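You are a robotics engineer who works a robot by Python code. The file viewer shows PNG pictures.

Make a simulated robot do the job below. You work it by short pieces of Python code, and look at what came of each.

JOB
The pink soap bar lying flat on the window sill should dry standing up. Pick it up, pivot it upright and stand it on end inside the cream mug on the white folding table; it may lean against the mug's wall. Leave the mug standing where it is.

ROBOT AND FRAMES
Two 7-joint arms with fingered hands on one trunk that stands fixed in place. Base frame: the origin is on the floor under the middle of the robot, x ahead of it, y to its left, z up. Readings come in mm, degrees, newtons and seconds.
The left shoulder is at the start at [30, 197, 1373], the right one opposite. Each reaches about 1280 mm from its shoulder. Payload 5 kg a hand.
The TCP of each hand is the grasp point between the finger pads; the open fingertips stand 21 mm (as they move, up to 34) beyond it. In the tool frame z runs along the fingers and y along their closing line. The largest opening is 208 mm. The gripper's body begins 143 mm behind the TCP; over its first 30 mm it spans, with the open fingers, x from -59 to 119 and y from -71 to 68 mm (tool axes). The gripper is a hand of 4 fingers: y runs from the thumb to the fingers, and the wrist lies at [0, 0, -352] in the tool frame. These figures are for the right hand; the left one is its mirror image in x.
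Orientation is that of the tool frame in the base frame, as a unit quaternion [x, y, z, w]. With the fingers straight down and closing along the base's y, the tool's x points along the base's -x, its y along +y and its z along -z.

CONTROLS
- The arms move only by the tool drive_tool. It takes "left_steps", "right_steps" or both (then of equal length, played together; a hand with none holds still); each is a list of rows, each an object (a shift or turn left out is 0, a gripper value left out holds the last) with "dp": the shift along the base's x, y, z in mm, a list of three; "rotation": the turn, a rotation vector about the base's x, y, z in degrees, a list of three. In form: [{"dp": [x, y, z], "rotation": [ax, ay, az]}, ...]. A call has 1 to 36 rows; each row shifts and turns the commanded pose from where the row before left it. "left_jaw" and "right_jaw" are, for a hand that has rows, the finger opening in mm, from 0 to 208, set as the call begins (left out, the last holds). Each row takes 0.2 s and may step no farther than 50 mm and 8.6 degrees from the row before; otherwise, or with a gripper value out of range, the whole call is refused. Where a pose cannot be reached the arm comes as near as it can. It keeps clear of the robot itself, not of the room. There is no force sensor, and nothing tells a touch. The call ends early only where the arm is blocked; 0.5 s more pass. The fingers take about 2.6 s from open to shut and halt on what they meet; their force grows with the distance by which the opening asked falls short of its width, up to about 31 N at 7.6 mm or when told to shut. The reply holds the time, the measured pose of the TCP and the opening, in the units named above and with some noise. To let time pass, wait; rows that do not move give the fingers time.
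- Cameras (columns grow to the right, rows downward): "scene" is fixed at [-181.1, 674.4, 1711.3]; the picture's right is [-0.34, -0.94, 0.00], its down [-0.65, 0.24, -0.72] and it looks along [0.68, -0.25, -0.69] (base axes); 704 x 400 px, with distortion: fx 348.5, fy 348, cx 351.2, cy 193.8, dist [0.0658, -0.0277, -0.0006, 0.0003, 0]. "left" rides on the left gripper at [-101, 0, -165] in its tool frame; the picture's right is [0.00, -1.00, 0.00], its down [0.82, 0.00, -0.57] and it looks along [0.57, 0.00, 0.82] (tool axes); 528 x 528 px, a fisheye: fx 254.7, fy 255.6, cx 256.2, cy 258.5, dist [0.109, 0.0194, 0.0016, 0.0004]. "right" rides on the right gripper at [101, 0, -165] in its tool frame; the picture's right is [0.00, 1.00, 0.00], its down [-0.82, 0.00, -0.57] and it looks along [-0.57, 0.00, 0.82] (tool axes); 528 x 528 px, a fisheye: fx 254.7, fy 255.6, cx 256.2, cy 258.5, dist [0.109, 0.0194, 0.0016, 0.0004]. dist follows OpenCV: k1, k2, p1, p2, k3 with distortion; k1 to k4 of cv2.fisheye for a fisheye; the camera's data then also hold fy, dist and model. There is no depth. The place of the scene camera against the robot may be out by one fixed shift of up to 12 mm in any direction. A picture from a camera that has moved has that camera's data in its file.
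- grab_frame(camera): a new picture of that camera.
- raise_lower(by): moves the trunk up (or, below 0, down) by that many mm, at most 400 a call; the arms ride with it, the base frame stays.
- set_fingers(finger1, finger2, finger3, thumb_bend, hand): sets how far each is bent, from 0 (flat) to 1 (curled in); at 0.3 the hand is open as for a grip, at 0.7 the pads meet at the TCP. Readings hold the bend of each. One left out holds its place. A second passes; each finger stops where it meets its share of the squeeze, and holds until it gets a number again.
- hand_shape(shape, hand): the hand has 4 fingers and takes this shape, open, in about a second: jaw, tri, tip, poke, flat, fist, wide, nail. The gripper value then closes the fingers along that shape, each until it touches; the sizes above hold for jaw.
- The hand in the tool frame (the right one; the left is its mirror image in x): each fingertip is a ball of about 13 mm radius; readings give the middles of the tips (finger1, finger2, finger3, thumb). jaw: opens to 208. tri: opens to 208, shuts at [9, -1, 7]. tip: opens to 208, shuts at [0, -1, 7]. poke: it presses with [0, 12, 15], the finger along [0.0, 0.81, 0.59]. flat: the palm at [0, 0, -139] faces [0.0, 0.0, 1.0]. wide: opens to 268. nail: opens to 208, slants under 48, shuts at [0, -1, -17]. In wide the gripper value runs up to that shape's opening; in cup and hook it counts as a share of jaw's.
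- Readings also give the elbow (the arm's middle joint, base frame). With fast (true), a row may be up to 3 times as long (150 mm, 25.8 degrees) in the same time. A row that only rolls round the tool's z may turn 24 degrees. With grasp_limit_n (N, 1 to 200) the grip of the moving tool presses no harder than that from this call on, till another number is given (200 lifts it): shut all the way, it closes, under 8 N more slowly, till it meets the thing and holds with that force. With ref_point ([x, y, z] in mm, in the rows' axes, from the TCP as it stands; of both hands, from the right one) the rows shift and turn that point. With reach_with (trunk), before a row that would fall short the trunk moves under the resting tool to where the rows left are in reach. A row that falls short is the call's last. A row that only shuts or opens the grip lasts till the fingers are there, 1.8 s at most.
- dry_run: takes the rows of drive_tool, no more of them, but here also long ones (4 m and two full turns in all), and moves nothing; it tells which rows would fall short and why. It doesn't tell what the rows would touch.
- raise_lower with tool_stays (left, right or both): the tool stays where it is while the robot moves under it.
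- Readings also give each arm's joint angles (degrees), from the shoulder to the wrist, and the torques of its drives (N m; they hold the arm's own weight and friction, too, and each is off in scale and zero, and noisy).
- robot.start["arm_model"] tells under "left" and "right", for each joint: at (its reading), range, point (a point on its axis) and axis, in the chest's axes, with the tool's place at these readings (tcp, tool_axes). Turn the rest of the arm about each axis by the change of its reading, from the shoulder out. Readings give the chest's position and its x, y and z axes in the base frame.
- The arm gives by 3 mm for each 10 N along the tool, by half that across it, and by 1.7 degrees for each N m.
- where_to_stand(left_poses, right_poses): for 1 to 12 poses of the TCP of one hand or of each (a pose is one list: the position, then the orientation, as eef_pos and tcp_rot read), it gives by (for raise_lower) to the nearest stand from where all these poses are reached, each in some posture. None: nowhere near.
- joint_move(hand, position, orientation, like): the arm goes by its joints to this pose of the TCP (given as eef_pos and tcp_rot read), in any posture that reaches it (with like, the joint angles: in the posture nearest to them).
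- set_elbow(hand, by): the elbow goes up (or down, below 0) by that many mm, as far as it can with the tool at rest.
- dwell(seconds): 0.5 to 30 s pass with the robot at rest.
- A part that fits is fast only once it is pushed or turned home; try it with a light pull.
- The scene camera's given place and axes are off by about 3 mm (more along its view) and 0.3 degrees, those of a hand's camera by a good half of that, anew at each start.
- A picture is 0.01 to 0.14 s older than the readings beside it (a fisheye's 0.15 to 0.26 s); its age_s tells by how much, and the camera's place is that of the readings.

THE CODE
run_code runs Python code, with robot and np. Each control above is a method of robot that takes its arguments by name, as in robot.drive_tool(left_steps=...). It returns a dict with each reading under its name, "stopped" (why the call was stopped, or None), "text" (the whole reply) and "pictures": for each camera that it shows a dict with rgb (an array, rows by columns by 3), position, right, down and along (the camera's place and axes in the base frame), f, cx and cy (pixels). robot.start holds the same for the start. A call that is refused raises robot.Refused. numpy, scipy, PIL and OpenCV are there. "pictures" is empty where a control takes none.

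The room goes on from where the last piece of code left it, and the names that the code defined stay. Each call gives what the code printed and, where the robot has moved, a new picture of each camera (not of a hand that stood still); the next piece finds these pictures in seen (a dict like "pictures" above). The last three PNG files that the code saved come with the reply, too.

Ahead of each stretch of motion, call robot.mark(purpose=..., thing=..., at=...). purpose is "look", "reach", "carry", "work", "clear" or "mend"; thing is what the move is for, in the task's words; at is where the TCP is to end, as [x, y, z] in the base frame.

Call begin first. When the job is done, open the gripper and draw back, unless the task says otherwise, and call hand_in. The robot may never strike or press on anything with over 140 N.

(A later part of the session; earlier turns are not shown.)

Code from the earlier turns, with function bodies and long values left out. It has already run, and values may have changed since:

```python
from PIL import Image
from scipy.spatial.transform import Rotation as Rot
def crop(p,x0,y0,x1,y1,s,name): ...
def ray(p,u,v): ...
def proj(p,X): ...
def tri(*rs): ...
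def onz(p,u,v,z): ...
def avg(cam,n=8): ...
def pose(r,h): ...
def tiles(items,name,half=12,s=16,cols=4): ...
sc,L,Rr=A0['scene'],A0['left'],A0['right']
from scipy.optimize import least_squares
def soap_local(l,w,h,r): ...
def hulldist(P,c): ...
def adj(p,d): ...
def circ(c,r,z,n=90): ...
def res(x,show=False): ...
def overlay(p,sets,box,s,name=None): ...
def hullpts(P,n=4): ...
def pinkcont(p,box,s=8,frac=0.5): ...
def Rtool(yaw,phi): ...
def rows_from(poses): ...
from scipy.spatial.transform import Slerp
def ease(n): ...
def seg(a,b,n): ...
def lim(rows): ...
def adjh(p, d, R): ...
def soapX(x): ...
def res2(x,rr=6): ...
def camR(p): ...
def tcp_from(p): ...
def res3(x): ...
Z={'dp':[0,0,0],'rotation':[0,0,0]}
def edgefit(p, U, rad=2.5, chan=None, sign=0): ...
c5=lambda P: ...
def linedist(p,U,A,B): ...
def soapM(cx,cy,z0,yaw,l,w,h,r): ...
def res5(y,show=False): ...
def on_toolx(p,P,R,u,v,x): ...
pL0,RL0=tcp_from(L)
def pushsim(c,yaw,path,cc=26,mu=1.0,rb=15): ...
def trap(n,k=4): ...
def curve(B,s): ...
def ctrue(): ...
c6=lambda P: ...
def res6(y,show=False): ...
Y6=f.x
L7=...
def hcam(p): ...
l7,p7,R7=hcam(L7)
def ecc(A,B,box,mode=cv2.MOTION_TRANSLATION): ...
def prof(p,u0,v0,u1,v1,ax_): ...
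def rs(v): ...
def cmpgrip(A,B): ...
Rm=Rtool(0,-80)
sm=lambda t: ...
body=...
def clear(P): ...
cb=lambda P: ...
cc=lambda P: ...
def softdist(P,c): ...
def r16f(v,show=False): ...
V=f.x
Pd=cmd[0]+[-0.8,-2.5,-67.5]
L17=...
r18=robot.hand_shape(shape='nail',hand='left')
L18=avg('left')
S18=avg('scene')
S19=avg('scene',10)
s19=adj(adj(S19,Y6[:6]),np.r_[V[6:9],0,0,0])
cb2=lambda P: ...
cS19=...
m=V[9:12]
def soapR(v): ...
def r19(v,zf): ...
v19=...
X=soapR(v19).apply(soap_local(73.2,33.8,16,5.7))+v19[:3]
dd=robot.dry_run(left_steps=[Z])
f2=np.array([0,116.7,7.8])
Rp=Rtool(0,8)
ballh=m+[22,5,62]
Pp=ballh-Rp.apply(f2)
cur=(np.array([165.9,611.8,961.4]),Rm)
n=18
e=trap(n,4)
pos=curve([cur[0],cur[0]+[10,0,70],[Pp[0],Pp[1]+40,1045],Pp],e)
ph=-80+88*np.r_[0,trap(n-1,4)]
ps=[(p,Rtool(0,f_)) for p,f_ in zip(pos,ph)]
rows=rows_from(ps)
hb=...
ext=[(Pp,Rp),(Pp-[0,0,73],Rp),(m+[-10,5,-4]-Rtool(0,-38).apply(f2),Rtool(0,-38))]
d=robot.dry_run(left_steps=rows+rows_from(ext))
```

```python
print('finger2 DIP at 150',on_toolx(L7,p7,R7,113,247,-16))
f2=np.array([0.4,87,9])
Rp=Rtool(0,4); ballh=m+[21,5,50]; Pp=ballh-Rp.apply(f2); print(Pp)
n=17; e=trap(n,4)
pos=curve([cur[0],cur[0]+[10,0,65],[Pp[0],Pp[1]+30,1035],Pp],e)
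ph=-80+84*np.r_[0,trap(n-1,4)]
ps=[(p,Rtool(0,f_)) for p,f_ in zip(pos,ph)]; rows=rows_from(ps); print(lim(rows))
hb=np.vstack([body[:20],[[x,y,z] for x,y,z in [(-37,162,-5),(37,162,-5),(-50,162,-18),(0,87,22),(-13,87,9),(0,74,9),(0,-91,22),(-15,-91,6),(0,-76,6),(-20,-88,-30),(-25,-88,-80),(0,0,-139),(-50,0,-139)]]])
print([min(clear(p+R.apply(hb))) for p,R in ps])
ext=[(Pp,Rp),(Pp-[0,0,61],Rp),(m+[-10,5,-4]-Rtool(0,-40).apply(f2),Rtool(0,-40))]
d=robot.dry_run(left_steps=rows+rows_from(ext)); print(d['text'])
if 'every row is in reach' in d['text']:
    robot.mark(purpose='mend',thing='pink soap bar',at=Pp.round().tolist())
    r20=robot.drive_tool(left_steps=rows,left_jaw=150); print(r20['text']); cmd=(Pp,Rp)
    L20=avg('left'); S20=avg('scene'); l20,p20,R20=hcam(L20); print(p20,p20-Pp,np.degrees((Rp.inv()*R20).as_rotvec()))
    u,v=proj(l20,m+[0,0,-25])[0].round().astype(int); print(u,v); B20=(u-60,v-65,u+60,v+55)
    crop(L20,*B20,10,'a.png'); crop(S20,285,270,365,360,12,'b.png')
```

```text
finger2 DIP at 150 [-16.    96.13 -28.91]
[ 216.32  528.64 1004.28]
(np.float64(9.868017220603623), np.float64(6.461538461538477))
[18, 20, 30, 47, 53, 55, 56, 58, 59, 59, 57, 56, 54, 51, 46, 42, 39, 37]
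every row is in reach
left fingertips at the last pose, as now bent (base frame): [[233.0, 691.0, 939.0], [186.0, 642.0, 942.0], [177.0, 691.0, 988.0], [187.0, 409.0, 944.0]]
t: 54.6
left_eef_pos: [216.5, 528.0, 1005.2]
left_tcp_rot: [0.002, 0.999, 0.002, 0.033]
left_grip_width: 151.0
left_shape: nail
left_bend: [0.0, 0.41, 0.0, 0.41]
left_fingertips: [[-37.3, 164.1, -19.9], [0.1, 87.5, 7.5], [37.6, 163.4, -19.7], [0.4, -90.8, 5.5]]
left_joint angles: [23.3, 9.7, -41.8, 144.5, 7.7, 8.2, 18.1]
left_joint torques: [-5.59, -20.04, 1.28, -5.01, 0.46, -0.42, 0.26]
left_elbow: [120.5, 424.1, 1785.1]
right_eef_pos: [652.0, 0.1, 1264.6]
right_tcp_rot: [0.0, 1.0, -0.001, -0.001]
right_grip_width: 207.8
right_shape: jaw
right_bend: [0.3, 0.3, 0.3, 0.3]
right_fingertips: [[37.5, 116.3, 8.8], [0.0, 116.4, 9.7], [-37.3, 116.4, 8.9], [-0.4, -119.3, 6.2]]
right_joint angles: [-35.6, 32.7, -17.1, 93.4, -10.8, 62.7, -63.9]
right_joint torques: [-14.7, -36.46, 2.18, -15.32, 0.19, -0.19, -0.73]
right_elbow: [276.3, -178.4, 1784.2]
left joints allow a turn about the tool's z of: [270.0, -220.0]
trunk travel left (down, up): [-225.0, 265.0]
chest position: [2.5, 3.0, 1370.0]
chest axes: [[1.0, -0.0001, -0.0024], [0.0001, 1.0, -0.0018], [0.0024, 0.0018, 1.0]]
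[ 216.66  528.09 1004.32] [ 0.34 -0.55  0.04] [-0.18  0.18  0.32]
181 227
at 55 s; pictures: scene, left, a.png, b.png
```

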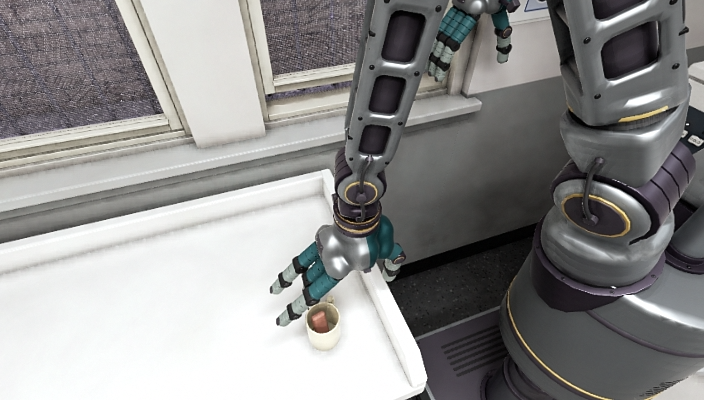

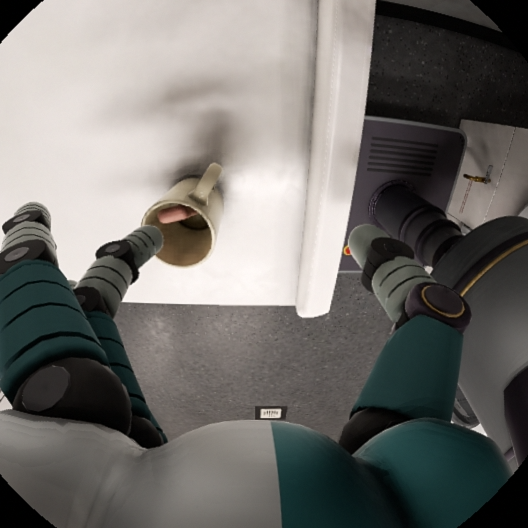

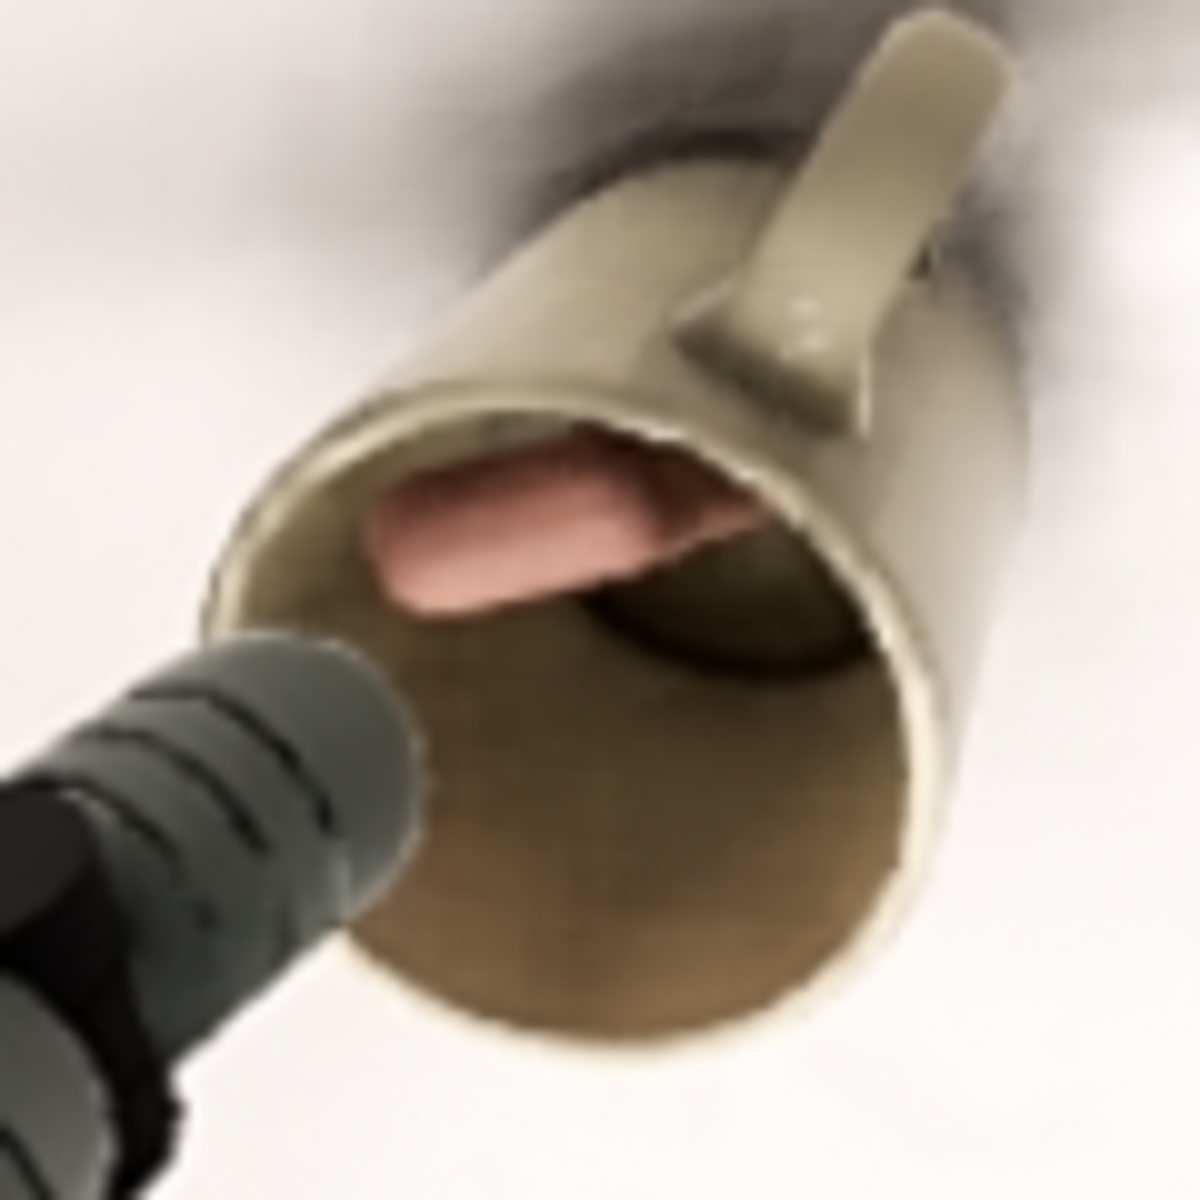

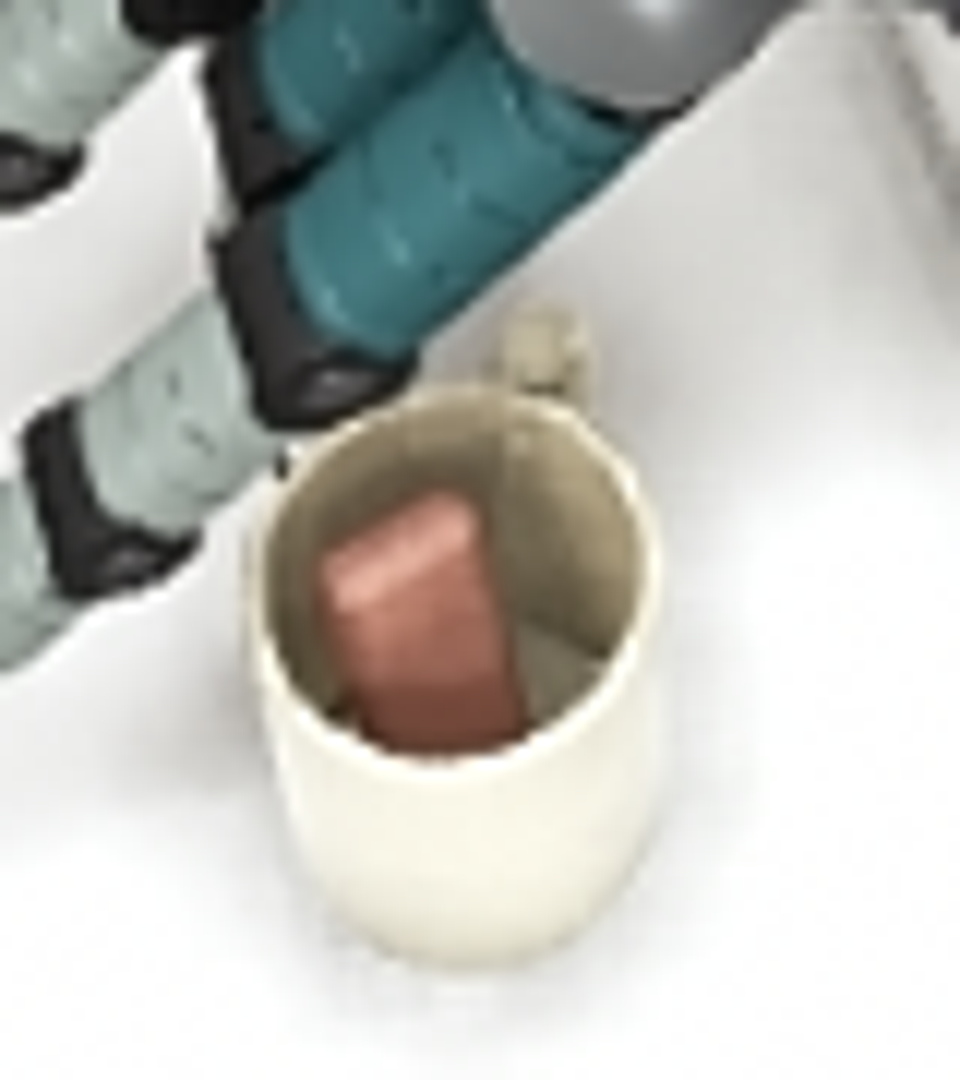

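```python
c20=lambda P:np.array(P)/10-.5+[B20[0],B20[1]]
cL20=c20([[365,535],[375,500],[405,472],[490,450],[570,430],[385,590],[420,612],[460,615],[540,596],[620,576],[690,550],[765,520]])
mL20=c20([[236,610],[270,535],[340,462],[430,418],[520,408],[610,422],[700,457],[790,525],[860,615],[900,710],[910,800],[890,890],[830,975],[740,1027],[640,1044],[540,1033],[440,990],[370,935]])
fL20=c20([[588,605],[640,650],[700,675],[770,682],[830,676],[875,660]])
c22=lambda P:np.array(P)/22-.5+[300,295]
cS22=c22([[245,495],[270,452],[360,402],[450,352],[500,347],[545,372],[575,480],[610,640],[645,775],[325,770],[290,660],[255,550]])
mS22=c22([[157,510],[180,385],[270,265],[400,192],[520,175],[660,205],[775,290],[848,480],[815,630],[700,765],[490,836],[330,800],[205,690]])
def r20f(v,show=False,con=False):
    l=adj(l20,v[6:12]); s=adj(adj(S19,Y6[:6]),np.r_[v[12:15],0,0,0]); mm=v[15:18]
    X=soapR(v[:6]).apply(soap_local(73.2,33.8,16,5.7))+v[:3]
    out=[v[6:9]/1.2,v[9:12]/.15,(v[12:15]-V[6:9])/1.2,(mm-m)/1.0,hulldist(proj(l,X),cL20)/.5,hulldist(proj(s,X),cS22)/.4,hulldist(proj(l,circ(mm,35.95,mm[2]-.7)),mL20)/.5,hulldist(proj(s,circ(mm,35.95,mm[2])),mS22)/.4,
         hulldist(proj(l,circ(mm,v[18],v[19])),fL20)/.7,[(v[18]-33.5)/2]]
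    if con:
        rad=np.hypot(X[:,0]-mm[0],X[:,1]-mm[1]); loc=soap_local(73.2,33.8,16,5.7); topm=loc[:,0]<0
        out+=[[(rad[topm&(loc[:,1]>0)].max()-35.5)/.8,(rad[topm&(loc[:,1]<0)].max()-35.5)/.8,(X[~topm&(loc[:,1]>0),2].min()-X[~topm&(loc[:,1]<0),2].min())/.5]]
    if show:
        print([round(float(np.sqrt(np.mean(np.square(o)))),2) for o in out]); return l,s,mm,X
    return np.concatenate(out)
for con in [False,True]:
    f=least_squares(r20f,np.r_[m+[8,4,-50],15,22,0,np.zeros(6),V[6:9],m,33.5,857],args=(False,con)); W=f.x; sd=np.sqrt(np.diag(np.linalg.inv(f.jac.T@f.jac))); l,s,mm,X=r20f(W,True,con)
    Rs=soapR(W[:6]); axs=Rs.apply([-1,0,0]); print('cost',round(f.cost,1),'ypr',W[3:6],sd[3:6],'lean',np.degrees(np.arccos(abs(axs[2]))).round(1),'axis',axs,'width dir',Rs.apply([0,1,0]))
    print(' top core',W[:3]+axs*30.9-mm,'bottom core',W[:3]-axs*30.9-mm,'lowest',X[:,2].min(),'highest',X[:,2].max(),'floor edge',W[18:20],'mug',mm,'max radial',np.hypot(X[:,0]-mm[0],X[:,1]-mm[1]).max(),'cam',W[6:9])
overlay(l,[(hullpts(proj(l,X)),'blue'),(proj(l,circ(mm,35.95,mm[2]-.7)),'lime')],B20,9,'a.png')
overlay(s,[(hullpts(proj(s,X)),'blue'),(proj(s,circ(mm,35.95,mm[2])),'lime')],(300,295,346,341),20,'b.png')
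```

```text
[0.47, 0.6, 0.16, 0.27, 0.44, 0.46, 1.23, 0.44, 0.31, 0.12]
cost 18.7 ypr [11.81 14.97  0.1 ] [1.34 0.9  1.05] lean 15.0 axis [0.25 0.05 0.97] width dir [-0.2   0.98  0.  ]
 top core [ 17.34   7.53 -19.59] bottom core [  1.69   4.36 -79.29] lowest 859.9268634619241 highest 932.1784939326728 floor edge [ 33.73 856.14] mug [195.64 610.23 945.49] max radial 31.279892866743424 cam [-0.27  0.9  -0.28]
[0.41, 0.59, 0.18, 0.24, 1.1, 0.92, 1.3, 0.61, 0.26, 0.01, 4.94]
cost 67.6 ypr [17.23 17.52  1.7 ] [1.28 0.44 0.77] lean 17.6 axis [0.3  0.06 0.95] width dir [-0.29  0.96  0.03]
 top core [ 18.78   7.71 -19.04] bottom core [  0.47   3.95 -77.94] lowest 860.6076605867768 highest 932.6563993012294 floor edge [ 33.47 855.72] mug [195.5  610.26 945.12] max radial 31.683227253659762 cam [-0.12  0.83  0.11]
at 55 s; pictures: a.png, b.png
```

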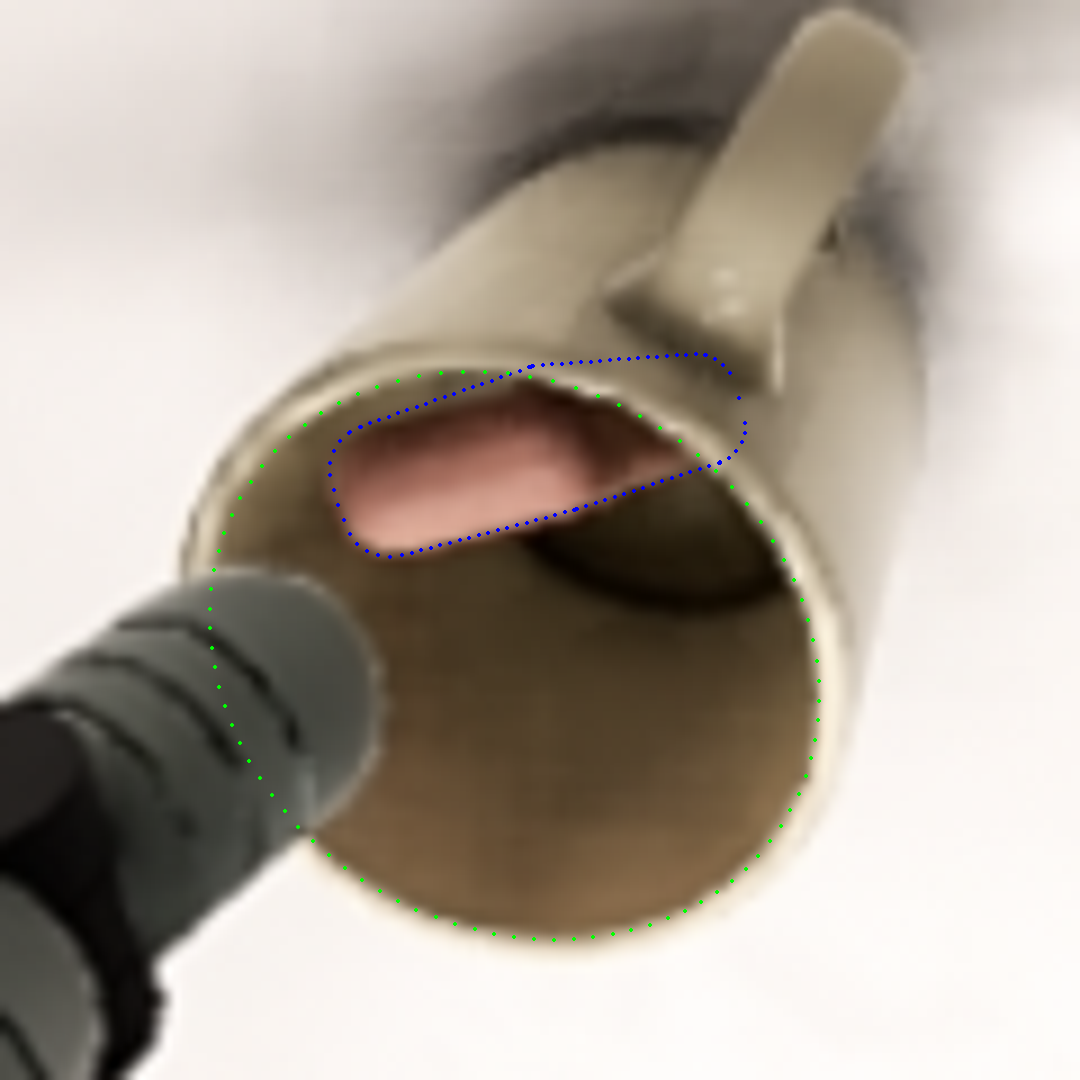

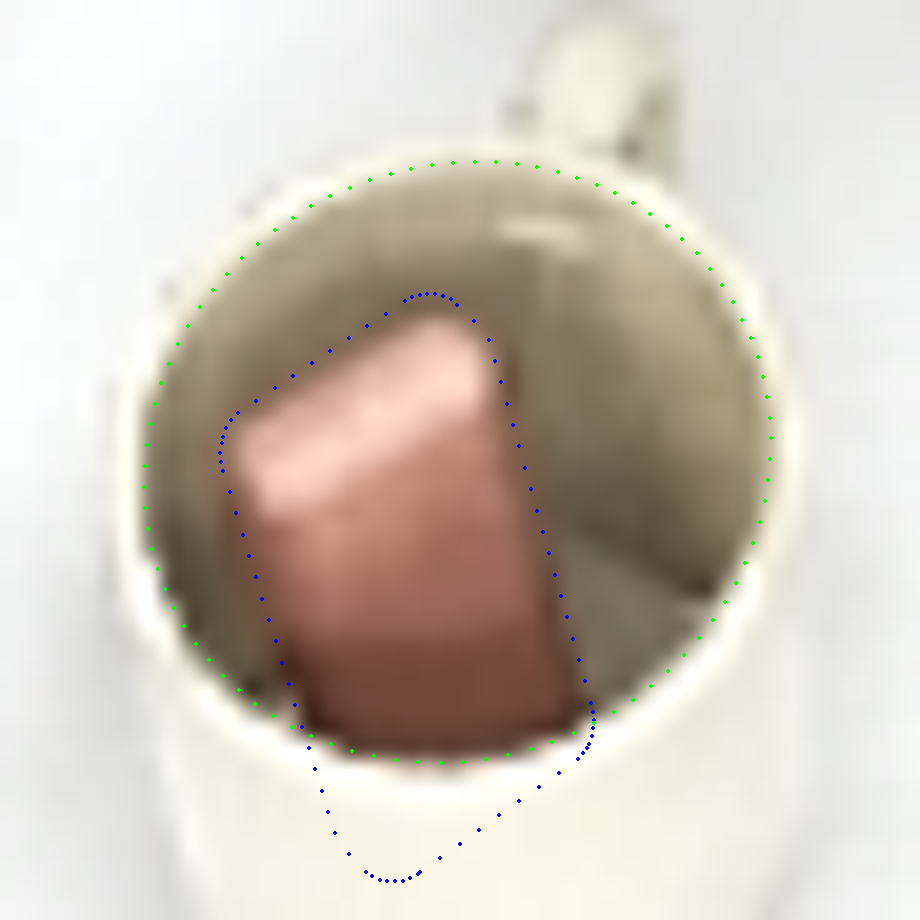

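```python
W0=np.r_[m+[8,4,-50],15,22,0,np.zeros(6),V[6:9],m,33.5,857]; costs={}
for pitch in [10,15,20,25,35]:
    f=least_squares(lambda v:np.r_[r20f(v),(v[4]-pitch)*20],W0); costs[pitch]=round(f.cost,1)
print('fit cost by lean',costs)
print('soap at rest',ecc(S19,S20,(310,311,331,332)))
if min(costs,key=costs.get)==15:
    Pe=cmd[0]+[130,70,130]; Re=Rtool(0,0)
    n=9; pos=curve([cmd[0],cmd[0]+[20,10,80],Pe],ease(n)); sl=Slerp([0,1],Rot.concatenate([cmd[1],Re]))
    rows=rows_from([(p,sl(min(q,1))) for p,q in zip(pos,ease(n))]); d=robot.dry_run(left_steps=rows); print(d['text'])
    if 'every row is in reach' in d['text']:
        robot.mark(purpose='clear',thing='pink soap bar',at=Pe.round().tolist())
        r21=robot.drive_tool(left_steps=rows,left_jaw=208); print(r21['text'])
        L21=avg('left'); S21=avg('scene'); l21,p21,R21=hcam(L21)
        f=least_squares(r20f,W0); Wf=f.x; X=soapR(Wf[:6]).apply(soap_local(73.2,33.8,16,5.7))+Wf[:3]
        u,v=proj(l21,m+[0,0,-35])[0].round().astype(int)
        overlay(l21,[(hullpts(proj(l21,X))[::2],'blue')],(u-45,v-45,u+45,v+45),10,'a.png')
        Image.fromarray(np.hstack([np.asarray(Image.fromarray(p['rgb']).crop((290,285,360,360)).resize((700,750),Image.BICUBIC)) for p in [sc,S21]])).save('b.png')
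        print('soap still',ecc(S19,S21,(310,311,331,332)),'mug vs start',ecc(sc,S21,(300,334,348,356)),ecc(sc,S21,(322,292,340,304)))
```

```text
fit cost by lean {10: np.float64(41.1), 15: np.float64(18.7), 20: np.float64(43.4), 25: np.float64(173.1), 35: np.float64(340.0)}
soap at rest (0.942, array([0.17, 0.07]))
every row is in reach
left fingertips at the last pose, as now bent (base frame): [[384.0, 761.0, 1155.0], [346.0, 685.0, 1127.0], [310.0, 761.0, 1155.0], [346.0, 506.0, 1128.0]]
t: 57.0
left_eef_pos: [347.8, 597.2, 1134.2]
left_tcp_rot: [-0.001, 1.0, -0.001, -0.001]
left_grip_width: 207.2
left_shape: nail
left_bend: [0.0, 0.3, 0.0, 0.3]
left_fingertips: [[-37.3, 164.1, -19.9], [0.2, 117.3, 7.5], [37.6, 163.4, -19.7], [0.7, -119.6, 6.6]]
left_joint angles: [-2.3, 6.4, -52.0, 122.3, -12.7, 39.1, 50.1]
left_joint torques: [-8.71, -15.26, 2.92, -12.94, 0.04, -0.31, 0.36]
left_elbow: [111.2, 387.9, 1805.7]
right_eef_pos: [652.1, -0.2, 1264.7]
right_tcp_rot: [0.0, 1.0, -0.001, -0.001]
right_grip_width: 207.8
right_shape: jaw
right_bend: [0.3, 0.3, 0.3, 0.3]
right_fingertips: [[37.5, 116.3, 8.8], [0.0, 116.4, 9.7], [-37.3, 116.4, 8.9], [-0.4, -119.3, 6.2]]
right_joint angles: [-35.6, 32.6, -17.1, 93.6, -10.9, 62.5, -63.8]
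right_joint torques: [-14.27, -34.34, 2.28, -17.67, 0.24, -0.11, -0.82]
right_elbow: [278.0, -174.4, 1787.9]
left joints allow a turn about the tool's z of: [220.0, -190.0]
trunk travel left (down, up): [-225.0, 265.0]
chest position: [4.3, 3.7, 1370.9]
chest axes: [[1.0, -0.0001, -0.0029], [0.0001, 1.0, -0.0019], [0.0029, 0.0019, 1.0]]
soap still (0.998, array([ 0.03, -0.06])) mug vs start (0.995, array([-0.02,  0.04])) (0.993, array([ 0.02, -0.15]))
at 57 s; pictures: scene, left, a.png, b.png
```

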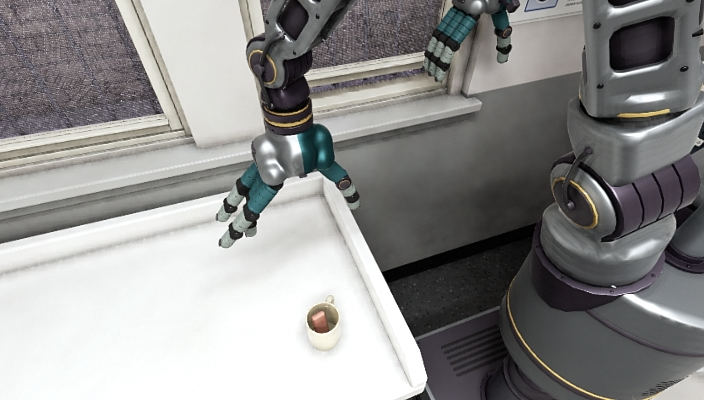

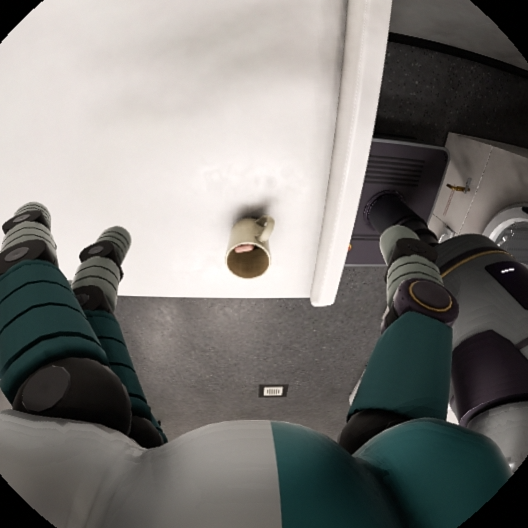

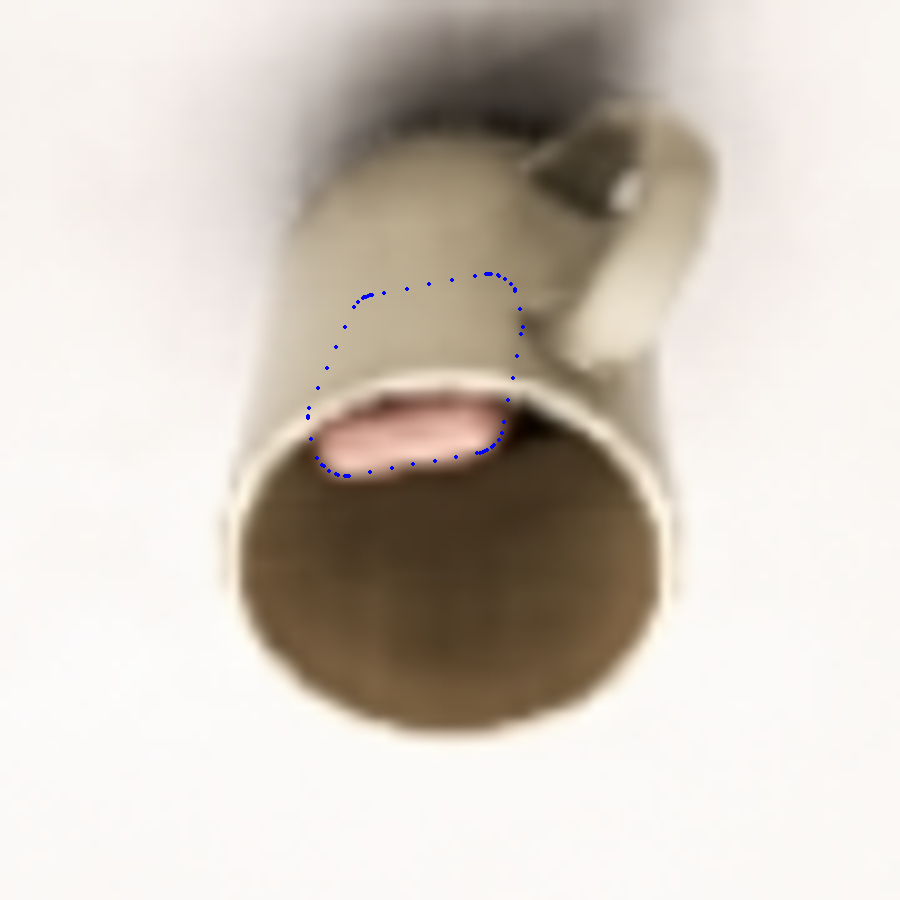

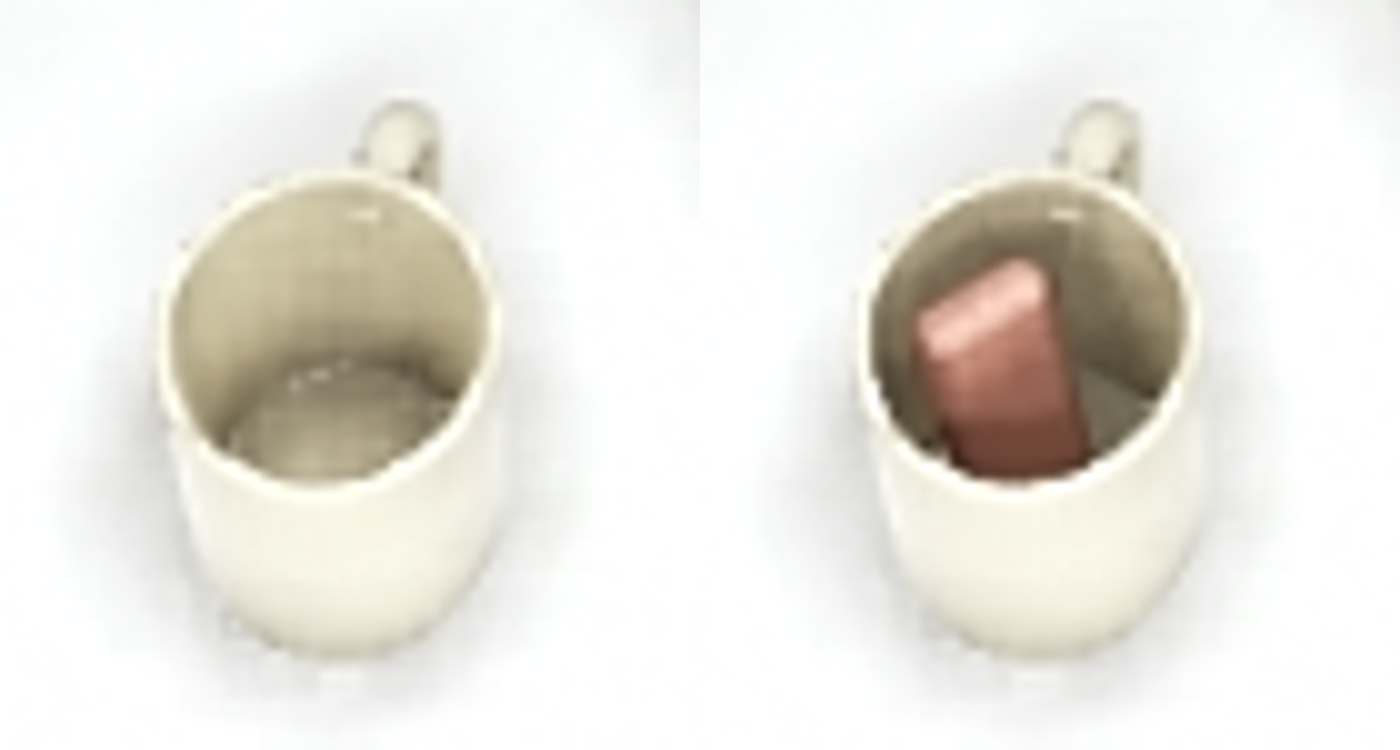

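Request:
hand_in()

```text
Handed in.
```

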